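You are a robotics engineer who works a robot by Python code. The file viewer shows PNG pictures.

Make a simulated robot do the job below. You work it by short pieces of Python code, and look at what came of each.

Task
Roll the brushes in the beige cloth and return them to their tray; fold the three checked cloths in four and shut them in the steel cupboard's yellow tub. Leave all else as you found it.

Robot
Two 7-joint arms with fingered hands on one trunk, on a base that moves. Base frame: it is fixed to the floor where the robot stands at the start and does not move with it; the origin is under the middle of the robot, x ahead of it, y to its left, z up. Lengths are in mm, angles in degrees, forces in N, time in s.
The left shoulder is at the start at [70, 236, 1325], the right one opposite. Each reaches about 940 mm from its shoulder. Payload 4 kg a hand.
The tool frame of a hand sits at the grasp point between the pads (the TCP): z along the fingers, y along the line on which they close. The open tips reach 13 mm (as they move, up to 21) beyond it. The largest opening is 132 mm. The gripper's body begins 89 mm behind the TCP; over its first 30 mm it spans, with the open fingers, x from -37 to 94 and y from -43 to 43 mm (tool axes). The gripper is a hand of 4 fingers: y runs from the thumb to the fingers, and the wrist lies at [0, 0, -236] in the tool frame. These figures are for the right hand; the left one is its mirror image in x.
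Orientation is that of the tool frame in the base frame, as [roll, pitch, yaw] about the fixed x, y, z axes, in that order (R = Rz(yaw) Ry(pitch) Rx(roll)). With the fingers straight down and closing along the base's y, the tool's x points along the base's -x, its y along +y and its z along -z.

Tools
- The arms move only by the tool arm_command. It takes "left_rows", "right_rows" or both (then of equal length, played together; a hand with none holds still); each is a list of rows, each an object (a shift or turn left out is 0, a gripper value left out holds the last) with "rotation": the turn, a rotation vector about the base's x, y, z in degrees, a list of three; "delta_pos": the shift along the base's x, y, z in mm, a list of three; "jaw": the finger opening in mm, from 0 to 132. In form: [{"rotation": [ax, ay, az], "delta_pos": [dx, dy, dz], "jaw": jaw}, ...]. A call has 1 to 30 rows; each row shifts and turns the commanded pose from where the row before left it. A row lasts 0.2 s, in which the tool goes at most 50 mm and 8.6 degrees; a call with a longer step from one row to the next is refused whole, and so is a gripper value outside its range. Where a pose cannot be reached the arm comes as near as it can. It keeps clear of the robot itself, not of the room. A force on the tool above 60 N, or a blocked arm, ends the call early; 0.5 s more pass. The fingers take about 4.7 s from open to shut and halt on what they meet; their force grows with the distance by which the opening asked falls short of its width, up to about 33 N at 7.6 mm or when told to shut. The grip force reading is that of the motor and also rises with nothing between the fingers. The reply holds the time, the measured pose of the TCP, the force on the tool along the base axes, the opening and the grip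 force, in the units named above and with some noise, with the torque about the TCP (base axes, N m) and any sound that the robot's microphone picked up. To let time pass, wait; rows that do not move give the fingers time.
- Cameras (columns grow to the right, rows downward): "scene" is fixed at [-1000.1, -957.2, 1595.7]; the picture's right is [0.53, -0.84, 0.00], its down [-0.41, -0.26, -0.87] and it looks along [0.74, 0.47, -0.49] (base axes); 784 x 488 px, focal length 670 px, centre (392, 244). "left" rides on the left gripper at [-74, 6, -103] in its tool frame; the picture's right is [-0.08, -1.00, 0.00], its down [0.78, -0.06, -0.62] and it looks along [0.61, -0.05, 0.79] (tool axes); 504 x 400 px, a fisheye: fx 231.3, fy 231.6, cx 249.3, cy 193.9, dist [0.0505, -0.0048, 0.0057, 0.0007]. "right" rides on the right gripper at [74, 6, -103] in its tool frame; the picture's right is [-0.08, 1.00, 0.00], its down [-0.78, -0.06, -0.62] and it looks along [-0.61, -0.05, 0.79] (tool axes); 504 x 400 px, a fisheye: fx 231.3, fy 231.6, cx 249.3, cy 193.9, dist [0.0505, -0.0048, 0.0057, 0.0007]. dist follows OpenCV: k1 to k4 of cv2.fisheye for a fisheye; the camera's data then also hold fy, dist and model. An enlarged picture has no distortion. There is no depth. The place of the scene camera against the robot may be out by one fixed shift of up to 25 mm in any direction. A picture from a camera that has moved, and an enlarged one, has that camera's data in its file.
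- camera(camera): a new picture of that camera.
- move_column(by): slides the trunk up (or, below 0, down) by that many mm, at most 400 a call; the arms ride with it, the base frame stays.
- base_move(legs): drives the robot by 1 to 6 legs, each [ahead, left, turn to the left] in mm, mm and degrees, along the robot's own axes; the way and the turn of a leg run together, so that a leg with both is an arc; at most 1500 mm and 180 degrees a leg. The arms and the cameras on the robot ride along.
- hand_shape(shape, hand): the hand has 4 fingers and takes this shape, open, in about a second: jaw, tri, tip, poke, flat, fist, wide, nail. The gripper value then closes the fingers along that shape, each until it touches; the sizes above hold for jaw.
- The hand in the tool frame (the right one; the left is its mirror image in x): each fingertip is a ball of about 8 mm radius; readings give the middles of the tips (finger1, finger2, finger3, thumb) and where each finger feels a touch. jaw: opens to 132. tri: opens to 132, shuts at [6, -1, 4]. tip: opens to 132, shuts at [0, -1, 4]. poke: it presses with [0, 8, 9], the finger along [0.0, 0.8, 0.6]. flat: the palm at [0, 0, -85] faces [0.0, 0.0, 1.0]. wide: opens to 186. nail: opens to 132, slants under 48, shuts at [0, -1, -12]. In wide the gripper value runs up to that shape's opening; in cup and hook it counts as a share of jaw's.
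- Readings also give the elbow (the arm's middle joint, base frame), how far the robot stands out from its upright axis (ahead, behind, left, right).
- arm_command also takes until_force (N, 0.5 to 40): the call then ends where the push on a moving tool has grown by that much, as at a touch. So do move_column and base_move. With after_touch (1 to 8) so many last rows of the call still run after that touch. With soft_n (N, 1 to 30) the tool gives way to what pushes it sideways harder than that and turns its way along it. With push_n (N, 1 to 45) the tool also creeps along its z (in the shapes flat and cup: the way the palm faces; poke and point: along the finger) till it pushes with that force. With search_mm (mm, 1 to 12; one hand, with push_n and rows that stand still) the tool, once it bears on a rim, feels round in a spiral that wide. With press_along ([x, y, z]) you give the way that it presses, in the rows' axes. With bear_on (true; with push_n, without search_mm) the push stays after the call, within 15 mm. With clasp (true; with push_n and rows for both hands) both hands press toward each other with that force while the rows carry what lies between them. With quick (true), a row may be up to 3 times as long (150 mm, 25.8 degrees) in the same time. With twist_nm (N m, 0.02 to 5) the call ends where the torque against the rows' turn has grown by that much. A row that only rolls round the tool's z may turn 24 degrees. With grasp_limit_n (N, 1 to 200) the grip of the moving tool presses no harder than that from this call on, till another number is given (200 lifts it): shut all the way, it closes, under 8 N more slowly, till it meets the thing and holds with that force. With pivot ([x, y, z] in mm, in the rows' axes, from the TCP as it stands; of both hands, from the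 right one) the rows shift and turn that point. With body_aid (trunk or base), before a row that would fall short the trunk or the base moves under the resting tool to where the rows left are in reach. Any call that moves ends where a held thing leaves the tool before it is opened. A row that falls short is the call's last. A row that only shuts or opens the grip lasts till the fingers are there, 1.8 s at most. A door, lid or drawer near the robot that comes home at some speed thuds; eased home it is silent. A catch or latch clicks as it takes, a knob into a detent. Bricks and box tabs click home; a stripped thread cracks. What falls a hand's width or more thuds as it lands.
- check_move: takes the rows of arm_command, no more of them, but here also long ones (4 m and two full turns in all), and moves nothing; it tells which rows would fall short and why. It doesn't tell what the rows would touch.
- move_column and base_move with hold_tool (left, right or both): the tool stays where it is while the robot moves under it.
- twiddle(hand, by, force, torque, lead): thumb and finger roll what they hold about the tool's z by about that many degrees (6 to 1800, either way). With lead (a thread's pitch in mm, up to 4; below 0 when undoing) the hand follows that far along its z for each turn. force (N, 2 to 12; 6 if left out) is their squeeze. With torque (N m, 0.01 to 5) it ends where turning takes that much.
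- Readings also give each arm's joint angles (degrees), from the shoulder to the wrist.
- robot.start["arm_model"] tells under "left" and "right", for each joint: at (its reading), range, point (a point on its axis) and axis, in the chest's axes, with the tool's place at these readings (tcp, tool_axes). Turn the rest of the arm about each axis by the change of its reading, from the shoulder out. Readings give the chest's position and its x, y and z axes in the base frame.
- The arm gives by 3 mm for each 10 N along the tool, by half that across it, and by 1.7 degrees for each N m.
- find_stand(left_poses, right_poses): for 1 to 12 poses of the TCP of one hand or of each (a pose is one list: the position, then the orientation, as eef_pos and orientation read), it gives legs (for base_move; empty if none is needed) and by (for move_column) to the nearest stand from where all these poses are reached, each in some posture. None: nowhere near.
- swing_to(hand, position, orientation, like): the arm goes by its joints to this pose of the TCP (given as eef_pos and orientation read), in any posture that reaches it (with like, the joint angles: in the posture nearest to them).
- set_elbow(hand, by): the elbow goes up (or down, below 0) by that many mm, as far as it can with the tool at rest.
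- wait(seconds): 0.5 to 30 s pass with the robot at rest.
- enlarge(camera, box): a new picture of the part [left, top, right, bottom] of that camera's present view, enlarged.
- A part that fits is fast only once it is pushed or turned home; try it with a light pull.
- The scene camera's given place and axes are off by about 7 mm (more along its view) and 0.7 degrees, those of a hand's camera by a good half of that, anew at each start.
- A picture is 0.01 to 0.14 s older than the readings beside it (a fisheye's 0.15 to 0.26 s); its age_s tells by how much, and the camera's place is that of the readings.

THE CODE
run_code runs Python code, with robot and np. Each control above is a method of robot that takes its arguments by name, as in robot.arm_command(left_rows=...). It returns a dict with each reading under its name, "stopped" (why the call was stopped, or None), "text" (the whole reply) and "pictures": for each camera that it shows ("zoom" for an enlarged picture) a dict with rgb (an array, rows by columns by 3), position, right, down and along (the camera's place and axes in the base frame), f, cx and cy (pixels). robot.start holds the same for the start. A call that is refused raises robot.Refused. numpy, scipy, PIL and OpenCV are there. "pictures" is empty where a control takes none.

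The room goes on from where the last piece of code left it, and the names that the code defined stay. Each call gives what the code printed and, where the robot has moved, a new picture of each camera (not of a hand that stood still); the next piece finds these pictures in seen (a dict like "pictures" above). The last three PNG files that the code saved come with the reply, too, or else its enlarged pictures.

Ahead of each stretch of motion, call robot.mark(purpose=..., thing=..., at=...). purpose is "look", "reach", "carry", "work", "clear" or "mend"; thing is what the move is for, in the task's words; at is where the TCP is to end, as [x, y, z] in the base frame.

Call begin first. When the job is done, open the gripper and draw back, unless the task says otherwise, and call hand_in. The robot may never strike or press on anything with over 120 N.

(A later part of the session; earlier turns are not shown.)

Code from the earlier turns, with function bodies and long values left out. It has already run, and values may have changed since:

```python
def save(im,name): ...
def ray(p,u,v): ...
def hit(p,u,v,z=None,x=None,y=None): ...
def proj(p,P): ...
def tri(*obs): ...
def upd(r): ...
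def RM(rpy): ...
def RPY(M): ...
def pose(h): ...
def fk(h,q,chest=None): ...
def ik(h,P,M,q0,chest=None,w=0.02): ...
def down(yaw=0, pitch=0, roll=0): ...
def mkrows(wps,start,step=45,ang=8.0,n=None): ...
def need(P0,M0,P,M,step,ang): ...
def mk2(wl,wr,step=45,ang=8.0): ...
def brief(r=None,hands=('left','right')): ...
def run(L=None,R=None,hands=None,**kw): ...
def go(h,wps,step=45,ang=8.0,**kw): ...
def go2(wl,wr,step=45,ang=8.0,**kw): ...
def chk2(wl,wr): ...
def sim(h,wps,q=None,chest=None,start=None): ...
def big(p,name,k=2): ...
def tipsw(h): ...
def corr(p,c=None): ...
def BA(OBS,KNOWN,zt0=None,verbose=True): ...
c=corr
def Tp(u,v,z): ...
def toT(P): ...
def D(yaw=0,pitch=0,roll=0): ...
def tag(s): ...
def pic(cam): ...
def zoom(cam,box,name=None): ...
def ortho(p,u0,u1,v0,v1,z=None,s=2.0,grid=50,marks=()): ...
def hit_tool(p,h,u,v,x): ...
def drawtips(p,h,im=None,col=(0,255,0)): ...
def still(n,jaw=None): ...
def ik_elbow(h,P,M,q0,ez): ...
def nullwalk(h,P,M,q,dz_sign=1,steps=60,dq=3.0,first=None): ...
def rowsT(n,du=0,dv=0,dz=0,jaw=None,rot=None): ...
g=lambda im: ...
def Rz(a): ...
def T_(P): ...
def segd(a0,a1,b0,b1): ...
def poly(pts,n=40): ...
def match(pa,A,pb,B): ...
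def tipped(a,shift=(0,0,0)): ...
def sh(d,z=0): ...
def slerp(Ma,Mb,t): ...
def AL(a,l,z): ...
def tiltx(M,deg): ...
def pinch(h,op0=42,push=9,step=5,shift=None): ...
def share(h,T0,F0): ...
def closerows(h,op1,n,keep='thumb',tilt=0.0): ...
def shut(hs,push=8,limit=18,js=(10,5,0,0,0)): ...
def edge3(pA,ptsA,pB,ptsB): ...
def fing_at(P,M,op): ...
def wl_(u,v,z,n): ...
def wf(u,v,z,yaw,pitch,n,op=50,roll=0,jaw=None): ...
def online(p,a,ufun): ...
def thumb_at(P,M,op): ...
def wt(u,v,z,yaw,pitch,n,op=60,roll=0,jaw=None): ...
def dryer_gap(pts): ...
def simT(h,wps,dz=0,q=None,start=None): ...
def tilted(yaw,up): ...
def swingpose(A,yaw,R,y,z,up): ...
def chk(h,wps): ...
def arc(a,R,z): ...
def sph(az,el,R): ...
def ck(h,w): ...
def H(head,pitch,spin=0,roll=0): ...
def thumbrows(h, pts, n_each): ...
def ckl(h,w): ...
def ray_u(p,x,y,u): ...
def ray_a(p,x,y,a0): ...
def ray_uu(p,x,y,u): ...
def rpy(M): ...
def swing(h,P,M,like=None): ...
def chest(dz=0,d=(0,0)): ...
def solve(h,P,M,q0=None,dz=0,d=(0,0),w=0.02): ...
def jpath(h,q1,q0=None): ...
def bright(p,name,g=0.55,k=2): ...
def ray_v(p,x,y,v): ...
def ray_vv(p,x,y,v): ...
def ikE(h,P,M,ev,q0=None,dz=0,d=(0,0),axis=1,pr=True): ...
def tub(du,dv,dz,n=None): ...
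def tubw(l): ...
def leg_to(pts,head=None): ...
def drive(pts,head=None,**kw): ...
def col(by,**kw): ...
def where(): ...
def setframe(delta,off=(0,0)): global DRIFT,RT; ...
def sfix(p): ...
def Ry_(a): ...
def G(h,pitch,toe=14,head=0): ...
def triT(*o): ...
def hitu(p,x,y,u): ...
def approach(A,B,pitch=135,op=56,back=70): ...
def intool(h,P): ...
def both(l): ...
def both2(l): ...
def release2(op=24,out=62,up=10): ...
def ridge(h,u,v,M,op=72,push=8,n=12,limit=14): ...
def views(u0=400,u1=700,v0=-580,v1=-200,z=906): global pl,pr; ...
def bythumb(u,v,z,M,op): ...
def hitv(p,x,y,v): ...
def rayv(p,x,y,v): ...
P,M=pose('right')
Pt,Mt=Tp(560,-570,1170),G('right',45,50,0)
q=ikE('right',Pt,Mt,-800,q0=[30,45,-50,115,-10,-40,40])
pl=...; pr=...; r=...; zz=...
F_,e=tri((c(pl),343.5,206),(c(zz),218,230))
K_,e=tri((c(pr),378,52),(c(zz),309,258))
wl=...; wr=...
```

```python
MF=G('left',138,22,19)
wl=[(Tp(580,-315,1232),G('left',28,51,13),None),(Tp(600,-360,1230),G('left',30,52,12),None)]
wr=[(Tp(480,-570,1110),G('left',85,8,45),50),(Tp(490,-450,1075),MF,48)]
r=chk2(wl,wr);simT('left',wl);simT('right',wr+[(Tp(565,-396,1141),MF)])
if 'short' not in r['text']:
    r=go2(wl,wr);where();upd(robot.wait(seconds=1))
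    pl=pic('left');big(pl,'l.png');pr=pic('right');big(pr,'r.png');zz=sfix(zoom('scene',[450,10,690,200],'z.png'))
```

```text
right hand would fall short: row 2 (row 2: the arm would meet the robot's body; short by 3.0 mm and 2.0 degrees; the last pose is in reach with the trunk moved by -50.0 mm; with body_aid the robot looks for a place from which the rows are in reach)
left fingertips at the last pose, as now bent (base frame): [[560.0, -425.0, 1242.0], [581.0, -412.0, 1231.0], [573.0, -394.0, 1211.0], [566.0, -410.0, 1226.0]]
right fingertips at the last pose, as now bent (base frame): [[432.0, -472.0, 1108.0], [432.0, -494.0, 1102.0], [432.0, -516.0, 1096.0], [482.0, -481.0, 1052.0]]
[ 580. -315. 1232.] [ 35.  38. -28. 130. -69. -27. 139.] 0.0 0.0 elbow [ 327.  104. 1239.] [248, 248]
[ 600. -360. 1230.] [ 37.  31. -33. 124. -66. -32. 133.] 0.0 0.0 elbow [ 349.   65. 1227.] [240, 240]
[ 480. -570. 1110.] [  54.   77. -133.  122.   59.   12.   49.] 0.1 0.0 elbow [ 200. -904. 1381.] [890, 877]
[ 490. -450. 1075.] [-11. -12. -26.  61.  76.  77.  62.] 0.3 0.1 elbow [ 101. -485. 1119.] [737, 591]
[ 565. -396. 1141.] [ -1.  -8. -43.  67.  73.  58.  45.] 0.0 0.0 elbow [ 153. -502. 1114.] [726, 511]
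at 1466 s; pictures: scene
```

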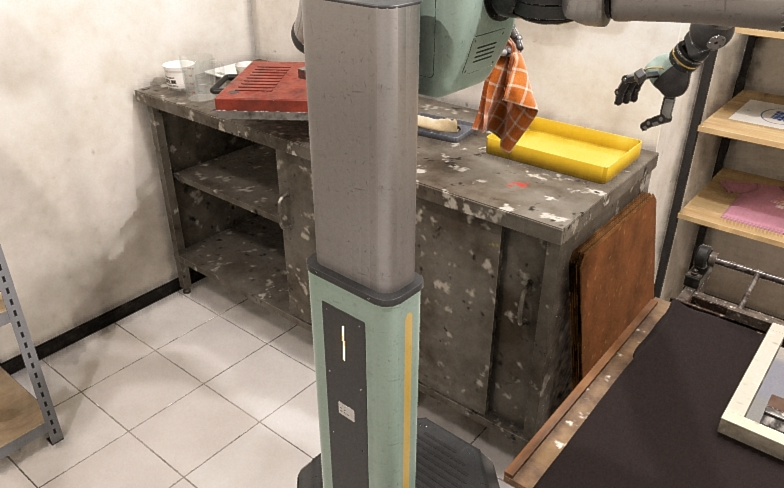

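```python
MF=G('left',133,18,29)
wr=[(Tp(490,-560,1120),G('left',88,8,48),50),(Tp(505,-440,1092),MF,48)]
r=chk2(wl,wr);simT('right',wr+[(Tp(565,-396,1141),MF)])
if 'short' not in r['text']:
    r=go2(wl,wr);where();upd(robot.wait(seconds=1))
    pl=pic('left');big(pl,'l.png');pr=pic('right');big(pr,'r.png');zz=sfix(zoom('scene',[450,10,690,200],'z.png'))
```

```text
every row is in reach
left fingertips at the last pose, as now bent (base frame): [[560.0, -425.0, 1242.0], [581.0, -412.0, 1231.0], [573.0, -394.0, 1211.0], [566.0, -410.0, 1226.0]]
right fingertips at the last pose, as now bent (base frame): [[447.0, -466.0, 1126.0], [451.0, -488.0, 1121.0], [456.0, -510.0, 1116.0], [495.0, -468.0, 1067.0]]
[ 490. -560. 1120.] [  54.   76. -131.  120.   58.   16.   51.] 0.1 0.0 elbow [ 206. -902. 1378.] [890, 873]
[ 505. -440. 1092.] [ -4.  11. -57.  71.  82.  51.  57.] 0.1 0.0 elbow [ 128. -609. 1109.] [831, 625]
[ 565. -396. 1141.] [  4.  11. -62.  77.  75.  41.  46.] 0.0 0.0 elbow [ 175. -605. 1111.] [809, 563]
l p [569.5, -405.0, 1229.2] o [137.0, 42.9, 65.3] F [0.1, -0.5, -0.7] op 0.0 g 12.8 q [37, 31, -33, 124, -67, -32, 134]
r p [470.0, -477.3, 1092.0] o [48.7, -11.9, 100.8] F [0.3, 0.2, 1.2] op 48.5 g 0.0 q [-3, 11, -59, 71, 84, 49, 58]
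  > left joints allow a turn about the tool's z of: [310.0, -40.0]
  > right joints allow a turn about the tool's z of: [180.0, -230.0]
  > stops so far: 4, the hardest at 64 N
L [ 600.1 -358.  1229.2] R [ 506.8 -438.1 1092. ] eL [ 347.   66. 1228.] eR [ 131. -610. 1110.] ch [  71. -332. 1456.] 03:42
at 1472 s; pictures: scene, right, left, l.png, r.png, z.png
```

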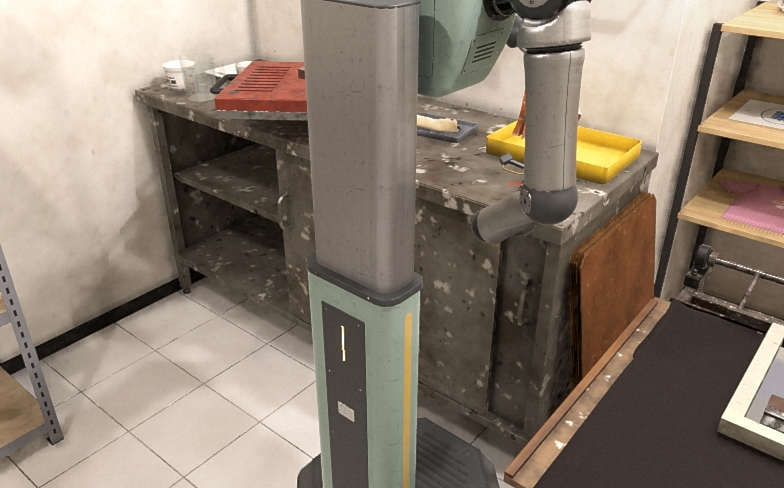

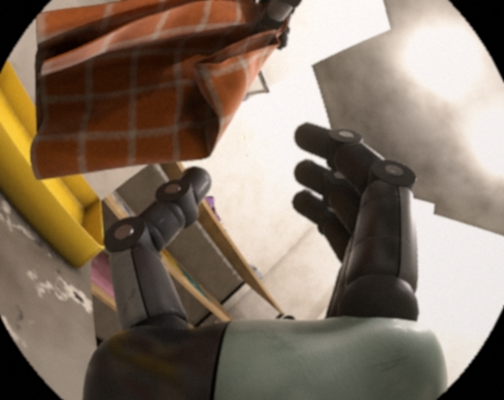

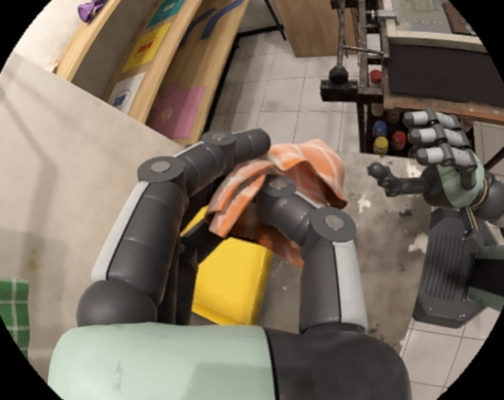

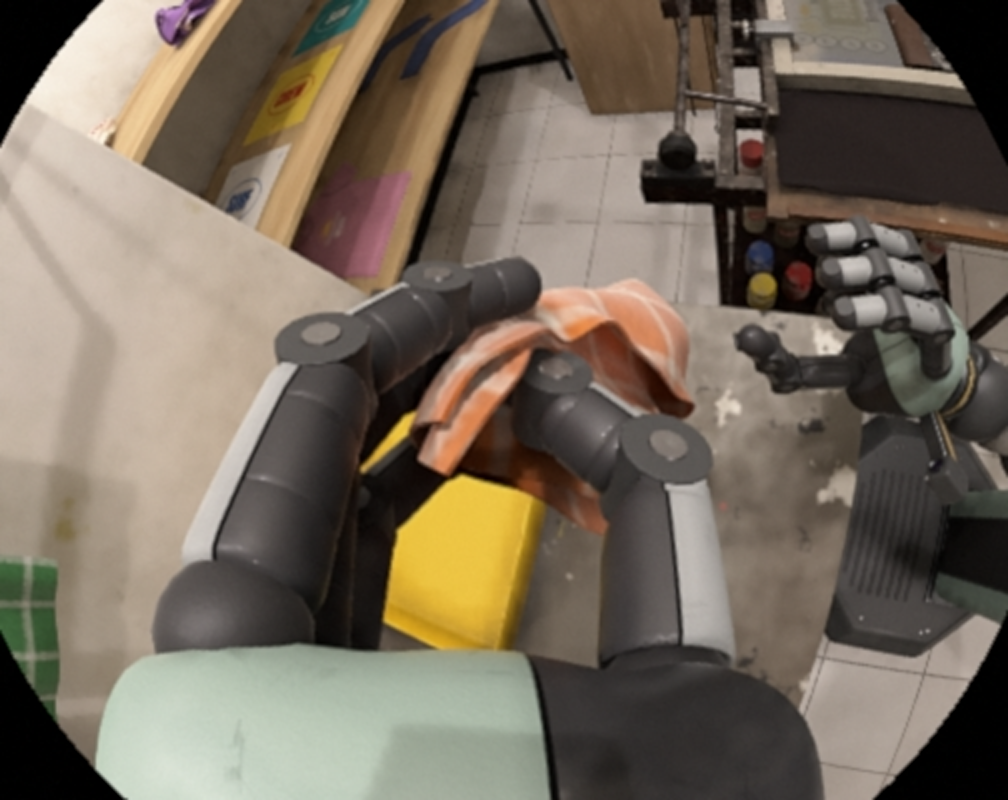

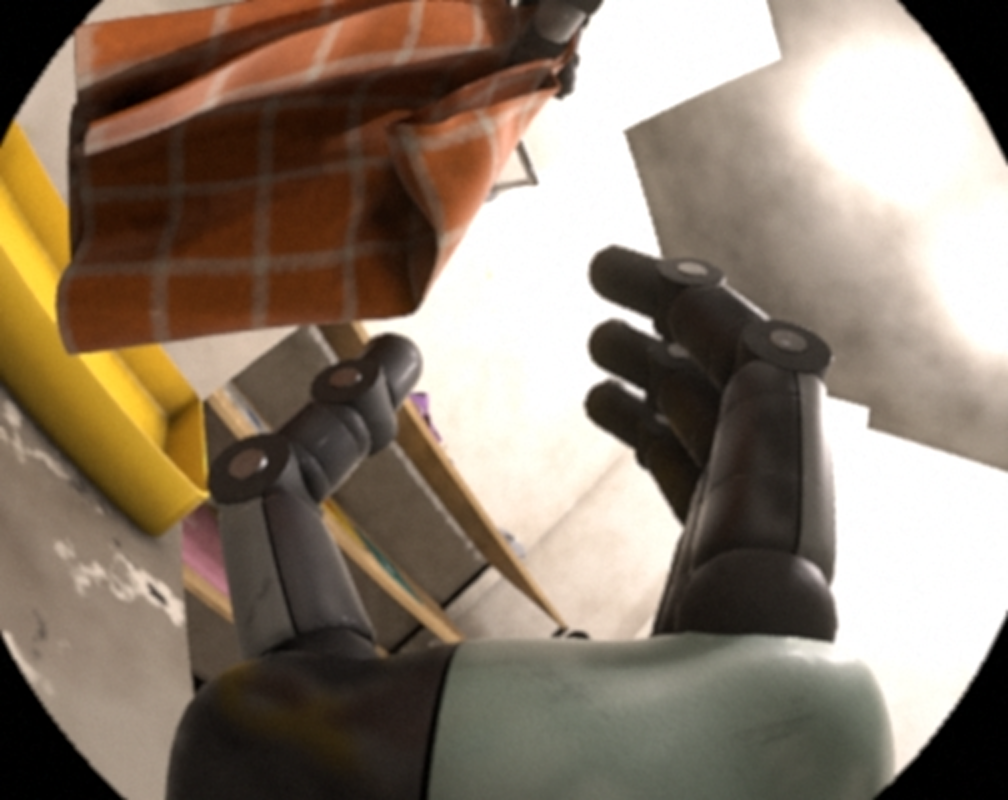

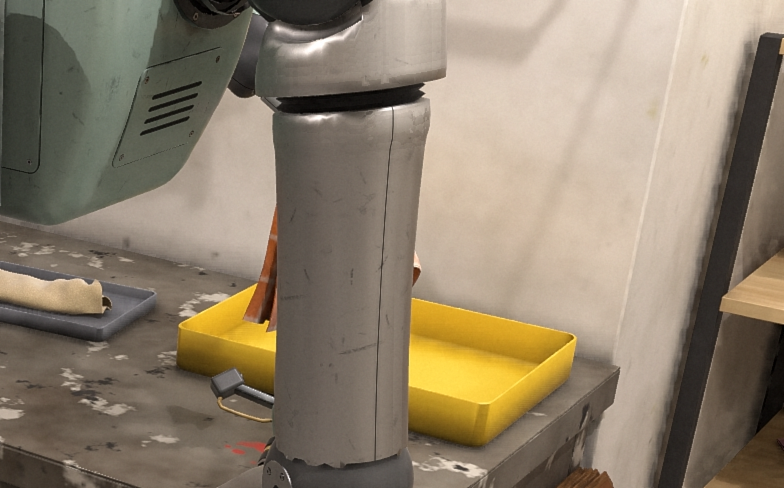

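```python
F_,e=tri((c(pl),346,207),(c(pr),196,64));K_,e2=tri((c(pl),318,141),(c(pr),210,156));M_,e3=tri((c(pl),344,172),(c(pr),215,105))
print(T_(F_),e,T_(K_),e2,T_(M_),e3)
a=(M_-F_)/np.linalg.norm(M_-F_);b=pose('left')[0]-F_;b-=a*(a@b);b/=np.linalg.norm(b)
pin=F_+22*a+25*b;print(T_(pin),toT(a*100),toT(b*100))
dz=MF[:,2]
wr=[(pin-50*dz-6*MF[:,1],MF,48,3),(pin-4*dz-3*MF[:,1],MF,48,4)]
print(ck('right',wr))
if np.linalg.norm(T_(pin)-[565,-396,1141])<25:
    r=go('right',wr);where()
    pl=pic('left');big(pl,'l.png');pr=pic('right');big(pr,'r.png')
```

```text
[ 555.2 -370.1 1119.1] [1.8, 1.8] [ 596.  -442.1 1108.7] [1.8, 1.8] [ 562.6 -402.9 1121.7] [1.5, 1.5]
[ 569.1 -387.6 1143.8] [ 22.1 -97.2   7.7] [36.4 15.6 91.8]
every row is in reach
r p [534.6, -431.8, 1138.5] o [48.3, -12.2, 101.3] F [0.2, 0.1, 1.0] op 48.5 g 0.0 q [1, 8, -56, 77, 67, 46, 42]
  > right joints allow a turn about the tool's z of: [170.0, -220.0]
  > stops so far: 4, the hardest at 64 N
L [ 600.3 -358.1 1229.2] R [ 567.5 -387.5 1138.5] eL [ 347.   66. 1228.] eR [ 156. -590. 1109.] ch [  71. -332. 1456.] 03:42
at 1475 s; pictures: scene, right, l.png, r.png
```

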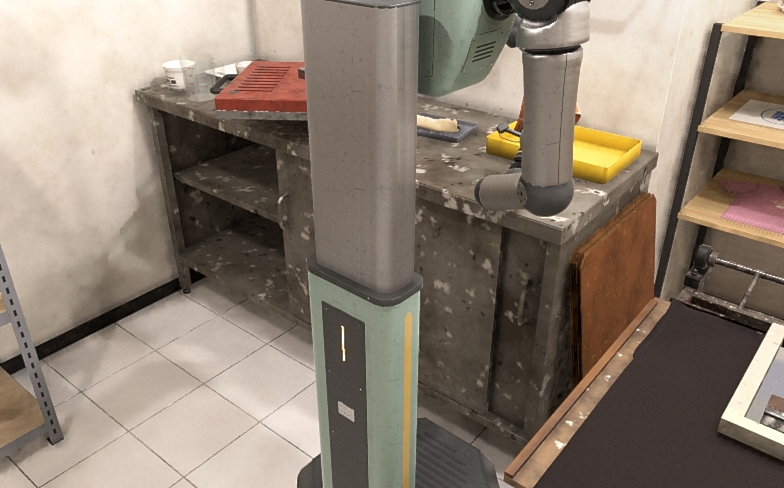

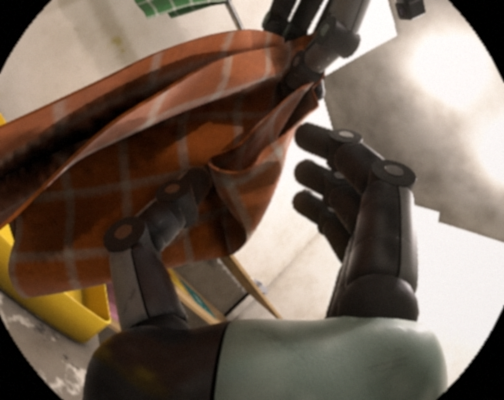

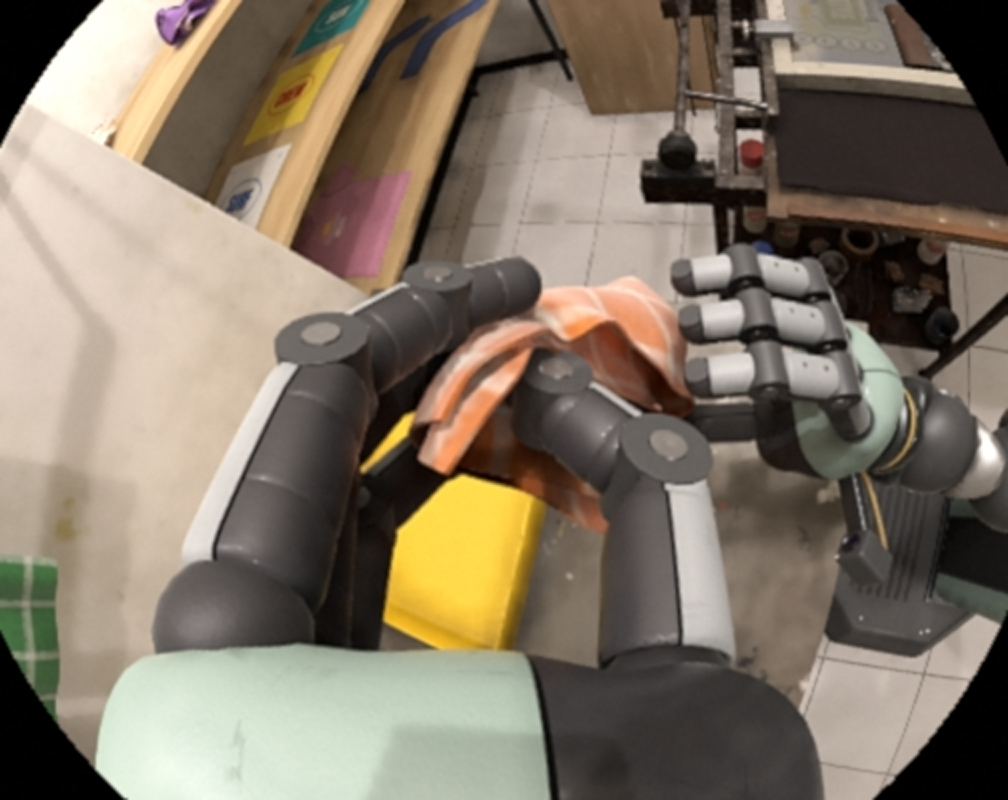

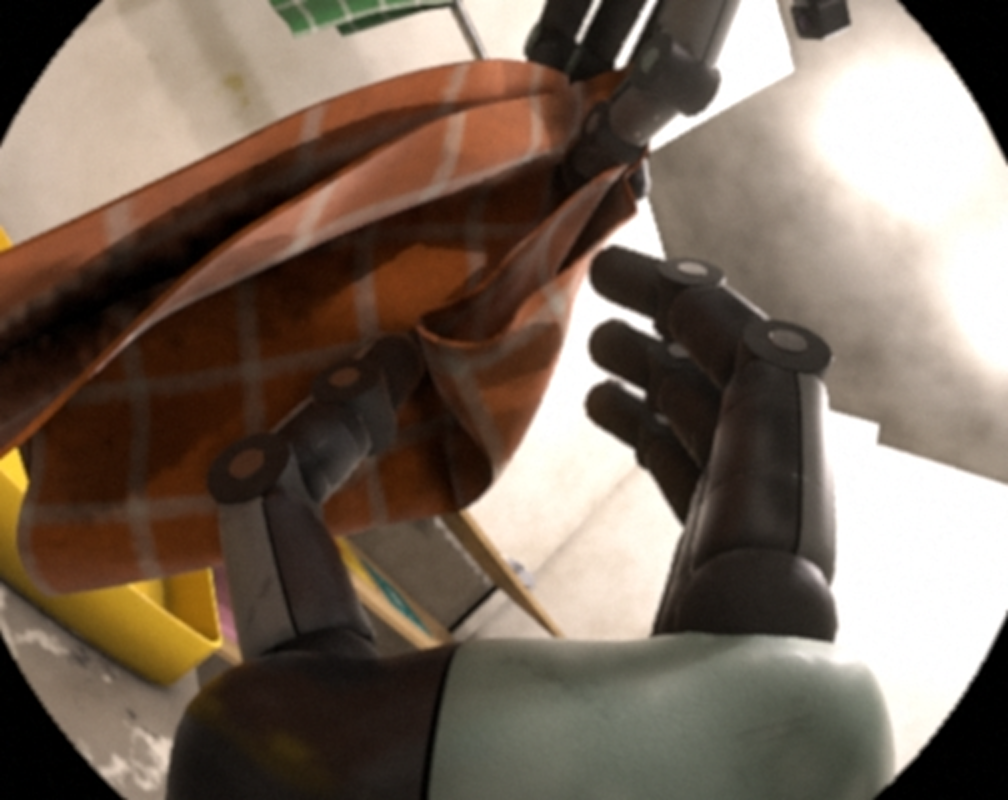

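```python
r=run(R=still(1,20)+still(1,6)+still(2,0),grasp_limit_n=13)
pr=pic('right');big(pr,'r0.png')
wl=[(Tp(615,-345,1228),G('left',33,51,9),None),(Tp(640,-310,1222),G('left',37,49,4),None),(Tp(665,-285,1215),G('left',40,47,0),None)]
wr=[(Tp(585,-413,1160),G('right',108,0,22),None),(Tp(627,-410,1190),G('right',74,25,10),None),(Tp(665,-394,1215),G('right',42,47,0),None)]
r=chk2(wl,wr);simT('right',wr);simT('left',wl)
if 'short' not in r['text']:
    r=go2(wl,wr);where();upd(robot.wait(seconds=1))
    pl=pic('left');big(pl,'l.png');pr=pic('right');big(pr,'r.png');zz=sfix(zoom('scene',[470,10,710,200],'z.png'))
```

```text
r p [534.5, -431.8, 1138.7] o [48.3, -12.2, 101.3] F [0.3, 0.0, 1.5] op 9.0 g 12.7 q [1, 8, -56, 77, 67, 46, 42]
  > right joints allow a turn about the tool's z of: [170.0, -220.0]
  > stops so far: 4, the hardest at 64 N
every row is in reach
left fingertips at the last pose, as now bent (base frame): [[626.0, -355.0, 1224.0], [651.0, -345.0, 1218.0], [649.0, -325.0, 1198.0], [637.0, -341.0, 1211.0]]
right fingertips at the last pose, as now bent (base frame): [[627.0, -427.0, 1230.0], [642.0, -444.0, 1221.0], [647.0, -460.0, 1205.0], [626.0, -445.0, 1211.0]]
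[ 585. -413. 1160.] [  4.  37. -64. 110.  49.  12.  23.] 0.0 0.0 elbow [ 171. -754. 1164.] [890, 647]
[ 627. -410. 1190.] [ 25.  56. -57. 127.   5. -28.  59.] 0.1 0.0 elbow [ 240. -842. 1268.] [890, 715]
[ 665. -394. 1215.] [ 50.  51. -52. 112. -44.  -8. 110.] 0.0 0.0 elbow [ 330. -822. 1318.] [890, 767]
[ 615. -345. 1228.] [ 37.  33. -32. 121. -65. -28. 126.] 0.0 0.0 elbow [ 345.   76. 1230.] [242, 242]
[ 640. -310. 1222.] [ 36.  36. -29. 116. -63. -21. 115.] 0.0 0.0 elbow [ 336.   96. 1239.] [246, 246]
[ 665. -285. 1215.] [ 37.  38. -29. 111. -62. -15. 106.] 0.0 0.0 elbow [ 336.  104. 1247.] [249, 249]
l p [640.1, -338.0, 1215.7] o [129.5, 34.3, 50.9] F [0.7, -1.7, -0.7] op 0.0 g 12.9 q [37, 38, -28, 111, -63, -15, 107]
r p [631.5, -446.0, 1214.1] o [127.2, -33.0, 120.8] F [-0.7, 1.8, -0.4] op 0.0 g 13.0 q [50, 51, -52, 113, -44, -8, 111]
  > left joints allow a turn about the tool's z of: [290.0, -70.0]
  > right joints allow a turn about the tool's z of: [70.0, -290.0]
  > stops so far: 4, the hardest at 64 N
L [ 665.1 -285.6 1215.7] R [ 665.2 -393.9 1214.1] eL [ 334.  104. 1249.] eR [ 327. -825. 1318.] ch [  74. -333. 1456.] 03:44
at 1483 s; pictures: scene, right, left, l.png, r.png, z.png
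```

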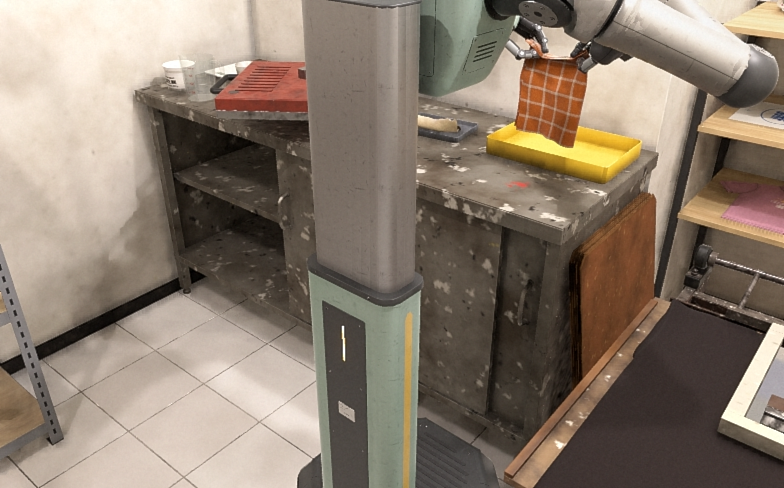

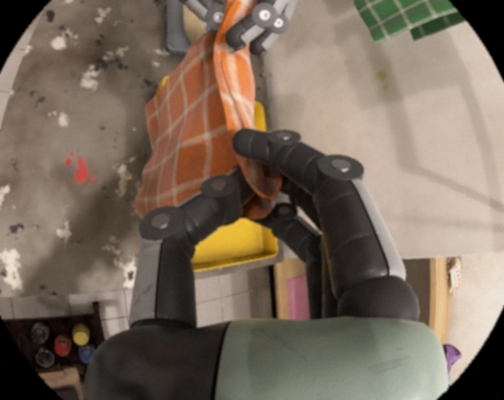

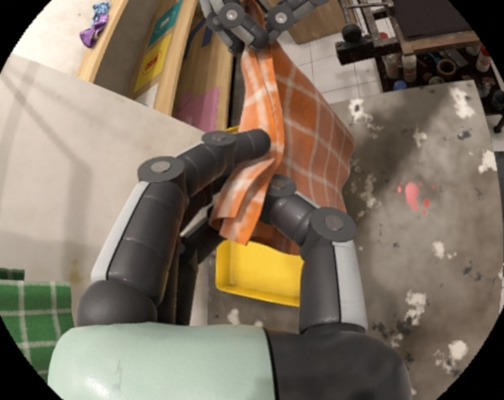

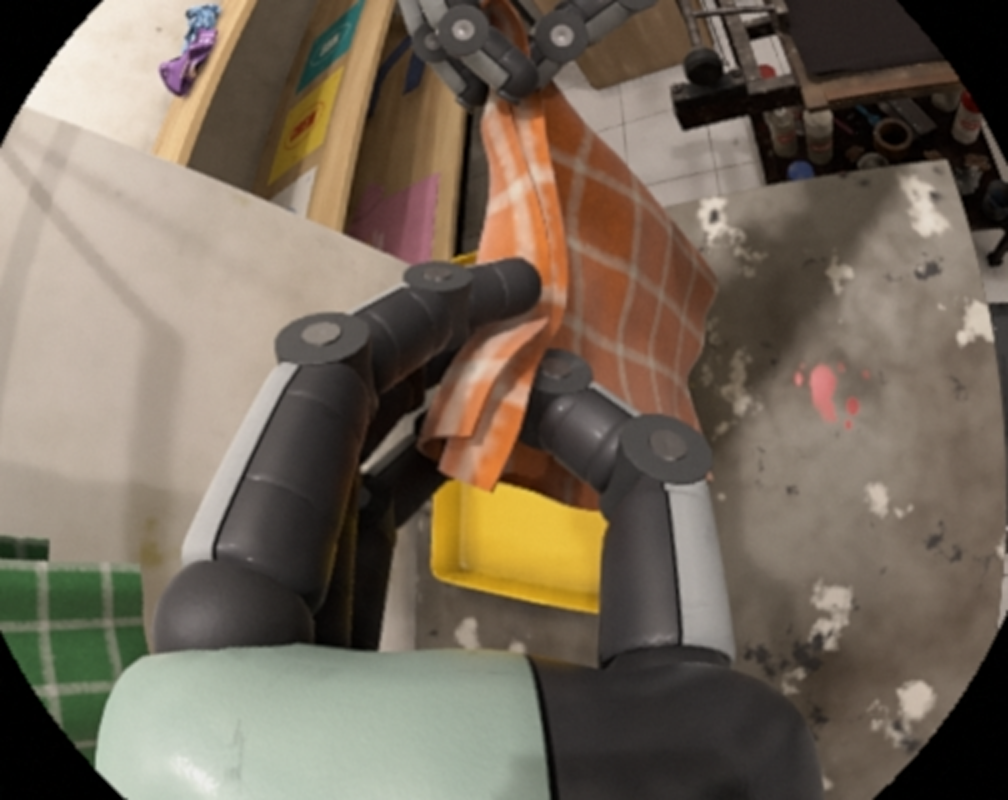

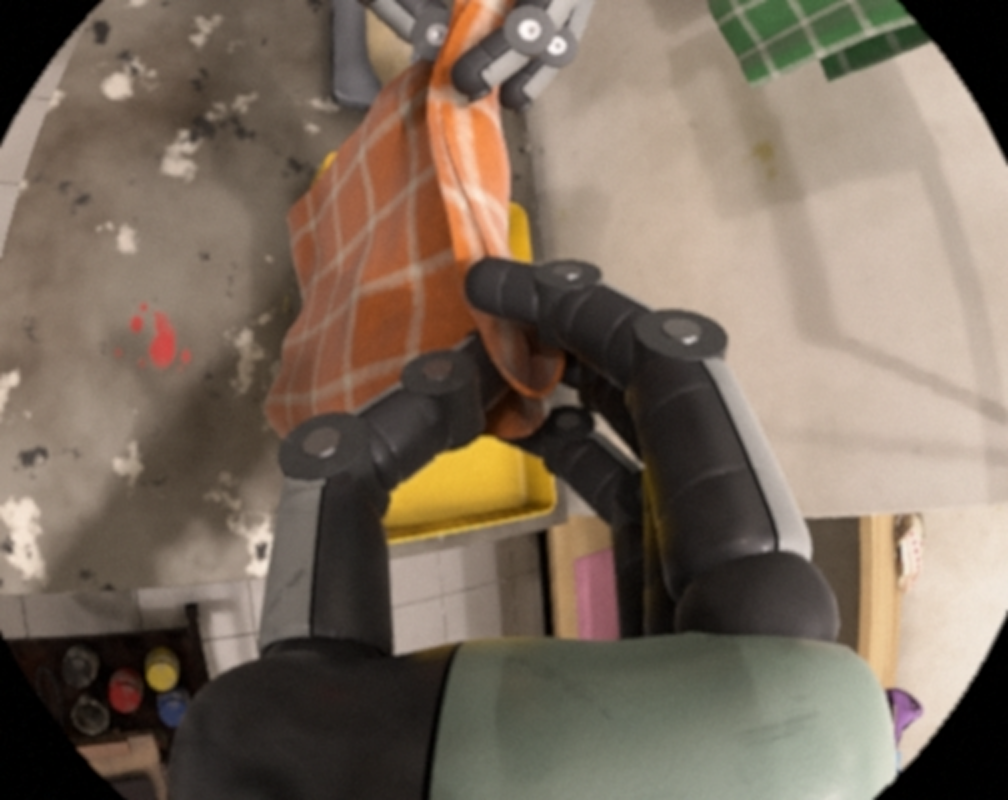

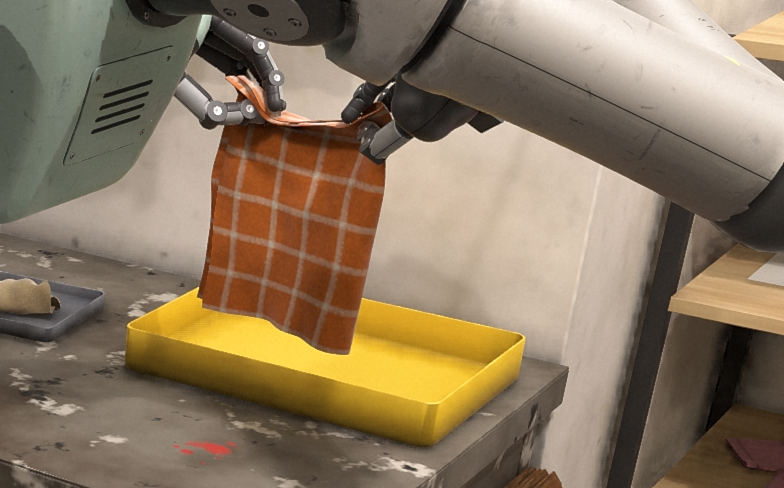

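```python
print('L',triT((c(pr),145,107),(c(zz),202,308)),'R',triT((c(pl),358,143),(c(zz),349,354)),triT((c(pl),358,143),(c(pr),133,207)))
def pair(l,toe=47):
    return [(Tp(u,a,z),G('left',p,t),j,n) for u,a,b,z,p,t,j,n in l],[(Tp(u,b,z),G('right',p,t),j,n) for u,a,b,z,p,t,j,n in l]
wl,wr=pair([(775,-255,-364,1190,42,45,None,0),(790,-255,-364,1120,45,42,None,0),(905,-255,-364,1010,42,38,None,0),(800,-255,-364,960,55,38,None,0)])
r=chk2(wl,wr);simT('left',wl);simT('right',wr)
```

```text
L (array([ 649.6, -251.9, 1008.7]), [7.7, 7.7]) R (array([ 651.4, -405.7,  985.1]), [18.5, 18.5]) (array([ 641.1, -384.8,  994.6]), [1.4, 1.4])
right hand would fall short: row 3 (row 3: the arm is stretched; short by 8.0 mm and 0.0 degrees; another posture of the arm reaches the last pose; with body_aid the robot looks for a place from which the rows are in reach)
left fingertips at the last pose, as now bent (base frame): [[764.0, -338.0, 964.0], [788.0, -325.0, 965.0], [789.0, -303.0, 947.0], [776.0, -321.0, 955.0]]
right fingertips at the last pose, as now bent (base frame): [[760.0, -406.0, 967.0], [780.0, -423.0, 967.0], [780.0, -444.0, 950.0], [766.0, -425.0, 956.0]]
[ 775. -255. 1190.] [ 46.  33. -33.  85. -59. -10.  90.] 0.0 0.0 elbow [ 381.   75. 1268.] [256, 255]
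[ 790. -255. 1120.] [ 42.  31. -36.  80. -49. -11.  79.] 0.0 0.0 elbow [ 368.   64. 1244.] [245, 235]
[ 905. -255. 1010.] [ 67.   6. -91.  13. -22.  31.  95.] 3.1 0.4 elbow [ 463.  -95. 1317.] [361, 333]
[ 800. -255.  960.] [ 51.  31. -87.  62.   1.   6.  86.] 0.0 0.0 elbow [ 388.   52. 1258.] [252, 206]
[ 775. -364. 1190.] [ 59.  35. -57.  86. -45.  -5. 101.] 0.0 0.0 elbow [ 400. -750. 1316.] [888, 744]
[ 790. -364. 1120.] [ 54.  33. -61.  80. -35.  -7.  92.] 0.0 0.0 elbow [ 394. -736. 1288.] [883, 714]
[ 905. -364. 1010.] [  67.    0. -106.   12.  -10.   32.  112.] 5.5 0.5 elbow [ 455. -542. 1313.] [733, 701]
[ 800. -364.  960.] [  60.   24. -107.   59.   11.    2.  101.] 0.0 0.0 elbow [ 418. -682. 1281.] [853, 669]
at 1483 s; pictures: scene
```

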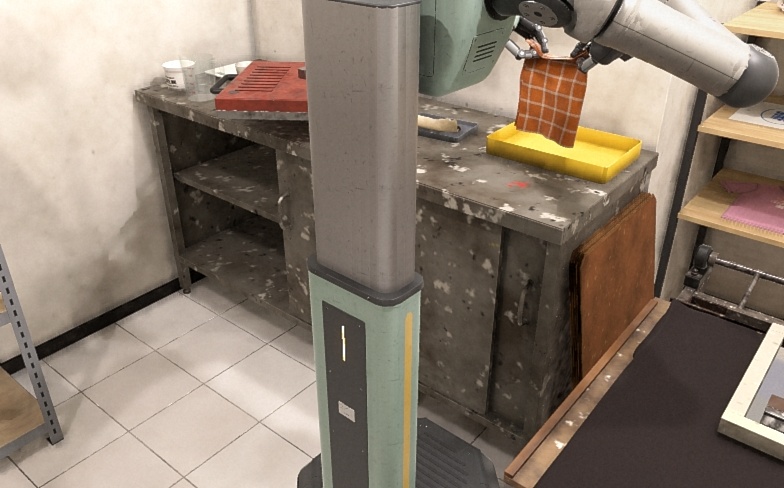

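```python
robot.mark(purpose='work',thing='orange checked cloth',at=[float(x) for x in Tp(812,-300,950)])
a_,b_=-192,-301
wl,wr=pair([(765,a_,b_,1195,44,44,None,5),(778,a_,b_,1135,46,42,None,4),(815,a_,b_,1103,48,40,None,3),(858,a_,b_,1058,50,37,None,3),(890,a_,b_,1012,52,35,None,3)])
r=chk2(wl,wr);simT('left',wl)
if 'short' not in r['text']:
    r=go2(wl,wr);where()
    views(670,960,-420,-100,909);big(pl,'l.png');zz=sfix(zoom('scene',[470,70,650,190],'z.png'))
```

```text
every row is in reach
left fingertips at the last pose, as now bent (base frame): [[859.0, -283.0, 1015.0], [883.0, -269.0, 1016.0], [882.0, -247.0, 999.0], [871.0, -265.0, 1007.0]]
right fingertips at the last pose, as now bent (base frame): [[855.0, -350.0, 1019.0], [875.0, -368.0, 1019.0], [873.0, -389.0, 1002.0], [860.0, -370.0, 1008.0]]
[ 765. -192. 1195.] [ 43.  40. -29.  88. -60.  -6.  88.] 0.0 0.0 elbow [ 353.  112. 1273.] [262, 256]
[ 778. -192. 1135.] [ 39.  38. -31.  83. -52.  -6.  79.] 0.0 0.0 elbow [ 344.  101. 1252.] [251, 230]
[ 815. -192. 1103.] [ 42.  34. -35.  73. -47.  -5.  71.] 0.0 0.0 elbow [ 363.   78. 1250.] [248, 223]
[ 858. -192. 1058.] [ 46.  27. -39.  57. -41.  -2.  62.] 0.0 0.0 elbow [ 389.   42. 1252.] [250, 225]
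[ 890. -192. 1012.] [ 51.  20. -44.  36. -35.   7.  54.] 0.1 0.0 elbow [ 419.   -5. 1264.] [272, 242]
l p [872.5, -262.5, 1010.5] o [122.3, 20.5, 56.0] F [0.1, -3.1, -0.7] op 0.0 g 13.0 q [50, 20, -42, 37, -36, 6, 52]
r p [864.1, -369.7, 1011.9] o [122.9, -20.7, 114.4] F [-0.6, 2.6, 0.1] op 0.0 g 12.6 q [58, 4, -69, 32, -18, 4, 75]
  > left joints allow a turn about the tool's z of: [310.0, -330.0]
  > right joints allow a turn about the tool's z of: [190.0, -320.0]
  > stops so far: 4, the hardest at 64 N
L [ 890.7 -191.7 1010.5] R [ 891.  -299.2 1011.9] eL [ 414.   -5. 1261.] eR [ 436. -570. 1280.] ch [  74. -332. 1456.] 03:45
at 1488 s; pictures: scene, right, left, o.png, l.png, z.png
```

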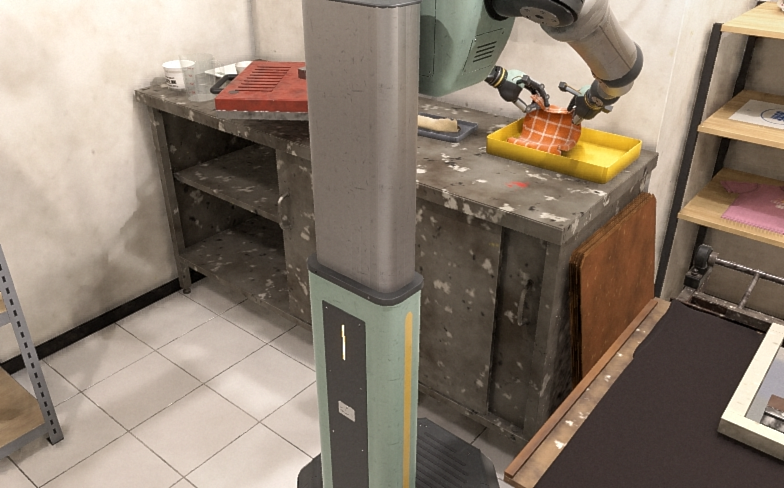

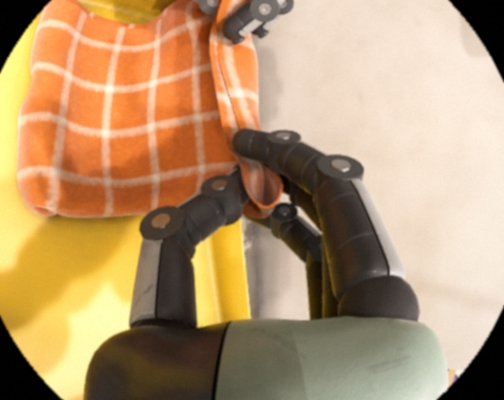

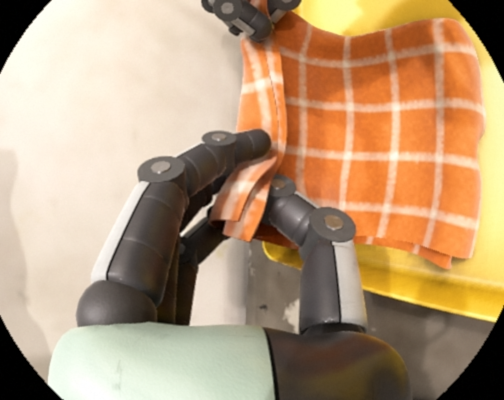

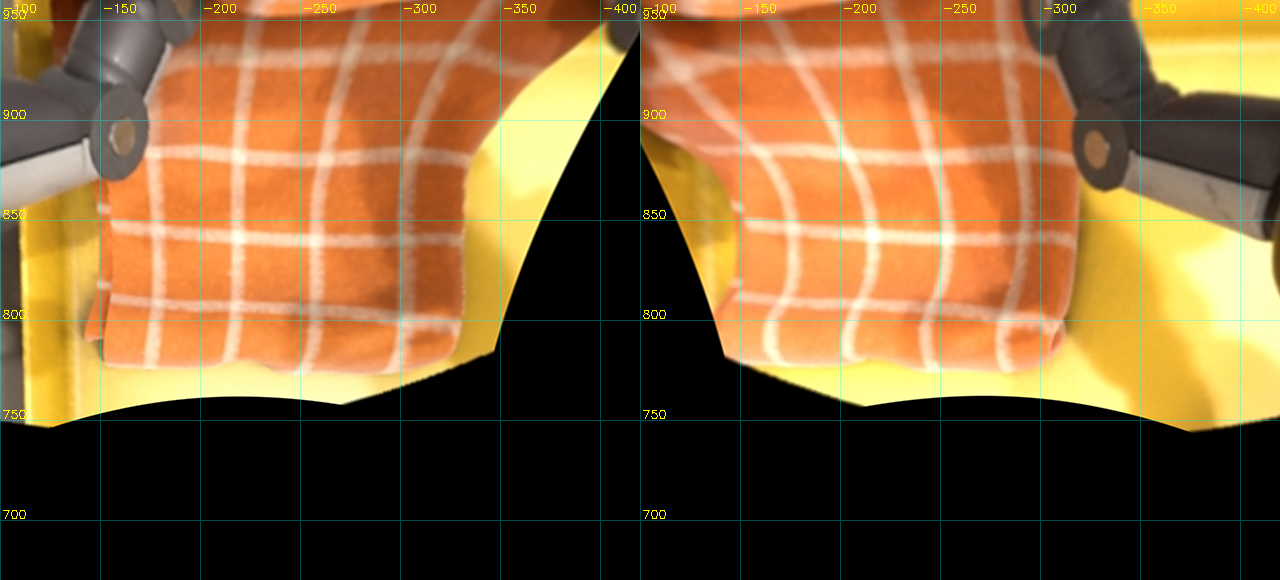

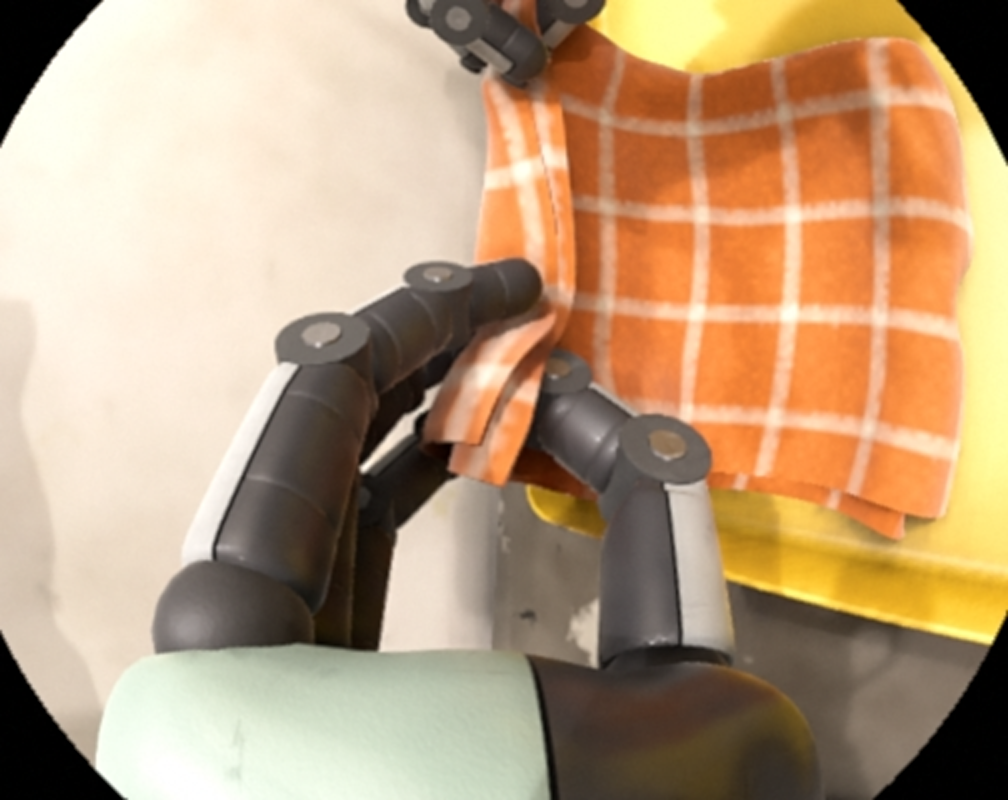

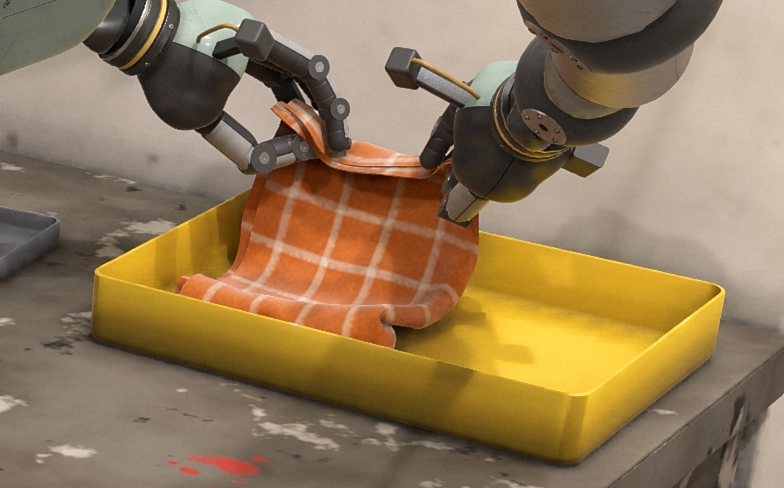

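```python
wl,wr=pair([(910,-195,-302,1018,62,32,None,4)])
r=chk2(wl,wr)
if 'short' not in r['text']:
    r=go2(wl,wr);where()
    views(670,960,-420,-100,909);zz=sfix(zoom('scene',[470,70,650,190],'z.png'))
```

```text
every row is in reach
left fingertips at the last pose, as now bent (base frame): [[878.0, -288.0, 1021.0], [901.0, -273.0, 1025.0], [902.0, -251.0, 1009.0], [890.0, -270.0, 1014.0]]
right fingertips at the last pose, as now bent (base frame): [[874.0, -354.0, 1022.0], [893.0, -372.0, 1027.0], [892.0, -394.0, 1011.0], [881.0, -374.0, 1014.0]]
l p [890.9, -266.9, 1018.9] o [114.5, 14.3, 56.7] F [-0.1, -2.9, -0.6] op 0.0 g 13.3 q [47, 19, -41, 40, -25, 6, 47]
r p [882.2, -374.1, 1017.4] o [113.9, -14.5, 114.5] F [-0.6, 2.9, -0.4] op 0.0 g 12.5 q [55, 2, -70, 30, -6, 6, 69]
  > left joints allow a turn about the tool's z of: [310.0, -330.0]
  > right joints allow a turn about the tool's z of: [210.0, -310.0]
  > stops so far: 4, the hardest at 64 N
L [ 909.4 -194.6 1018.9] R [ 909.4 -302.1 1017.4] eL [ 402.  -10. 1243.] eR [ 428. -556. 1266.] ch [  74. -332. 1456.] 03:46
at 1489 s; pictures: scene, right, left, o.png, z.png
```

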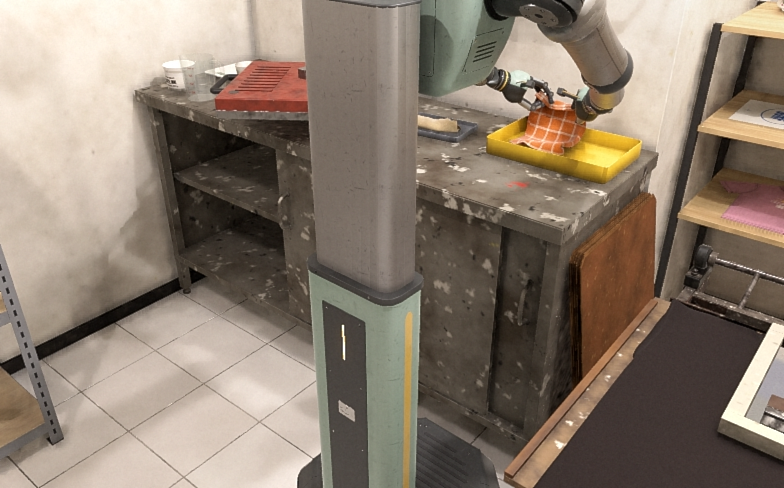

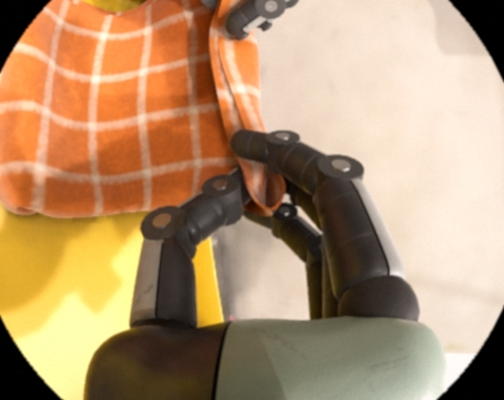

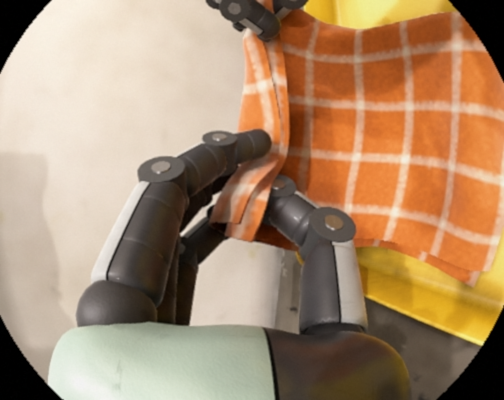

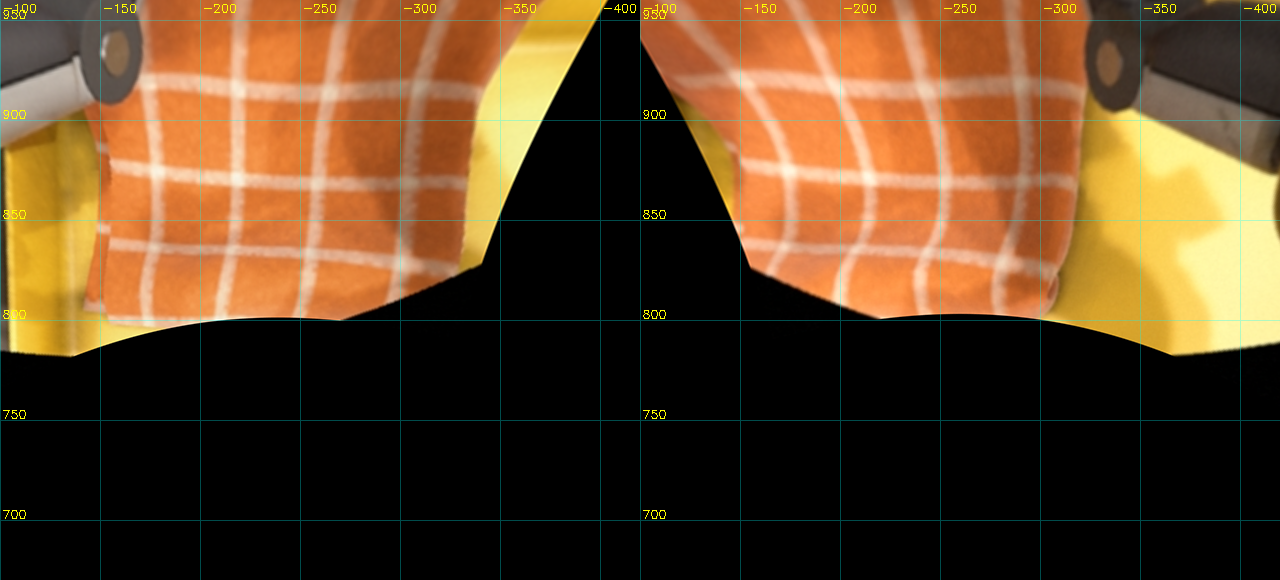

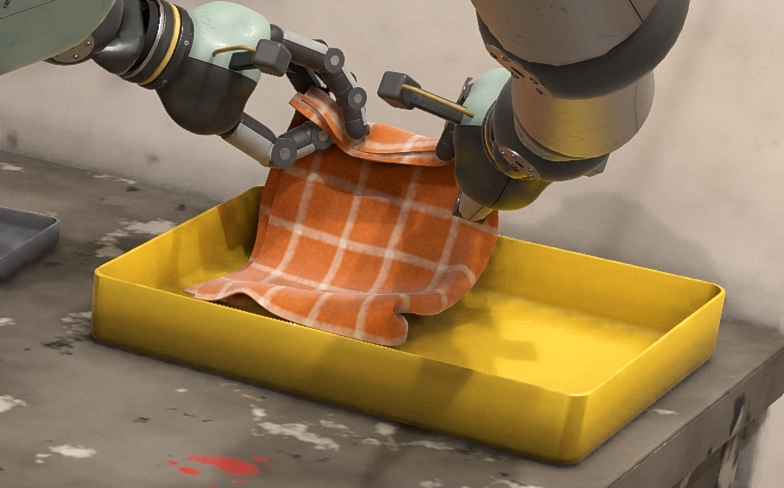

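```python
wl,wr=pair([(885,-193,-301,1005,60,30,None,3),(845,-191,-300,982,58,28,None,3),(838,-191,-300,962,56,26,None,3)])
r=chk2(wl,wr)
if 'short' not in r['text']:
    r=go2(wl,wr);where()
    zz=sfix(zoom('scene',[480,95,620,185],'z0.png'))
    robot.mark(purpose='clear',thing='orange checked cloth',at=[float(x) for x in Tp(770,-320,1000)])
    W=[]
    for h in('left','right'):
        P,M=pose(h);W.append([(P+M[:,1]*10,M,26,4),(None,None,26,1)])
    r=go2(*W);where()
    pl=pic('left');big(pl,'l.png');zz=sfix(zoom('scene',[480,95,620,185],'z.png'))
```

```text
every row is in reach
left fingertips at the last pose, as now bent (base frame): [[809.0, -280.0, 964.0], [831.0, -263.0, 967.0], [828.0, -240.0, 952.0], [819.0, -260.0, 957.0]]
right fingertips at the last pose, as now bent (base frame): [[804.0, -345.0, 966.0], [823.0, -365.0, 970.0], [819.0, -388.0, 955.0], [810.0, -367.0, 959.0]]
l p [819.7, -259.0, 962.9] o [121.0, 14.2, 63.4] F [-0.1, -3.9, -0.1] op 0.0 g 12.9 q [33, 24, -40, 61, -19, -8, 52]
r p [810.0, -367.5, 962.3] o [121.3, -14.1, 107.2] F [0.2, 4.3, -0.3] op 0.0 g 12.8 q [46, 10, -72, 52, -2, -14, 72]
  > left joints allow a turn about the tool's z of: [300.0, -190.0]
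  > right joints allow a turn about the tool's z of: [150.0, -310.0]
  > stops so far: 4, the hardest at 64 N
L [ 837.8 -192.4  962.9] R [ 836.9 -301.4  962.3] eL [ 338.   23. 1196.] eR [ 393. -605. 1225.] ch [  73. -332. 1456.] 03:47
l p [825.3, -259.9, 971.0] o [121.1, 14.2, 63.4] F [0.2, -0.5, -0.8] op 25.5 g 0.1 q [34, 24, -40, 61, -20, -9, 53]
r p [815.8, -368.0, 971.0] o [121.3, -14.1, 107.2] F [-0.2, 0.7, -0.1] op 25.2 g 0.1 q [47, 11, -72, 53, -4, -15, 72]
  > left joints allow a turn about the tool's z of: [300.0, -190.0]
  > right joints allow a turn about the tool's z of: [150.0, -310.0]
  > stops so far: 4, the hardest at 64 N
L [ 843.5 -192.9  971. ] R [ 842.7 -301.4  971. ] eL [ 342.   22. 1199.] eR [ 396. -606. 1228.] ch [  74. -332. 1456.] 03:47
at 1493 s; pictures: scene, right, left, z0.png, l.png, z.png
```

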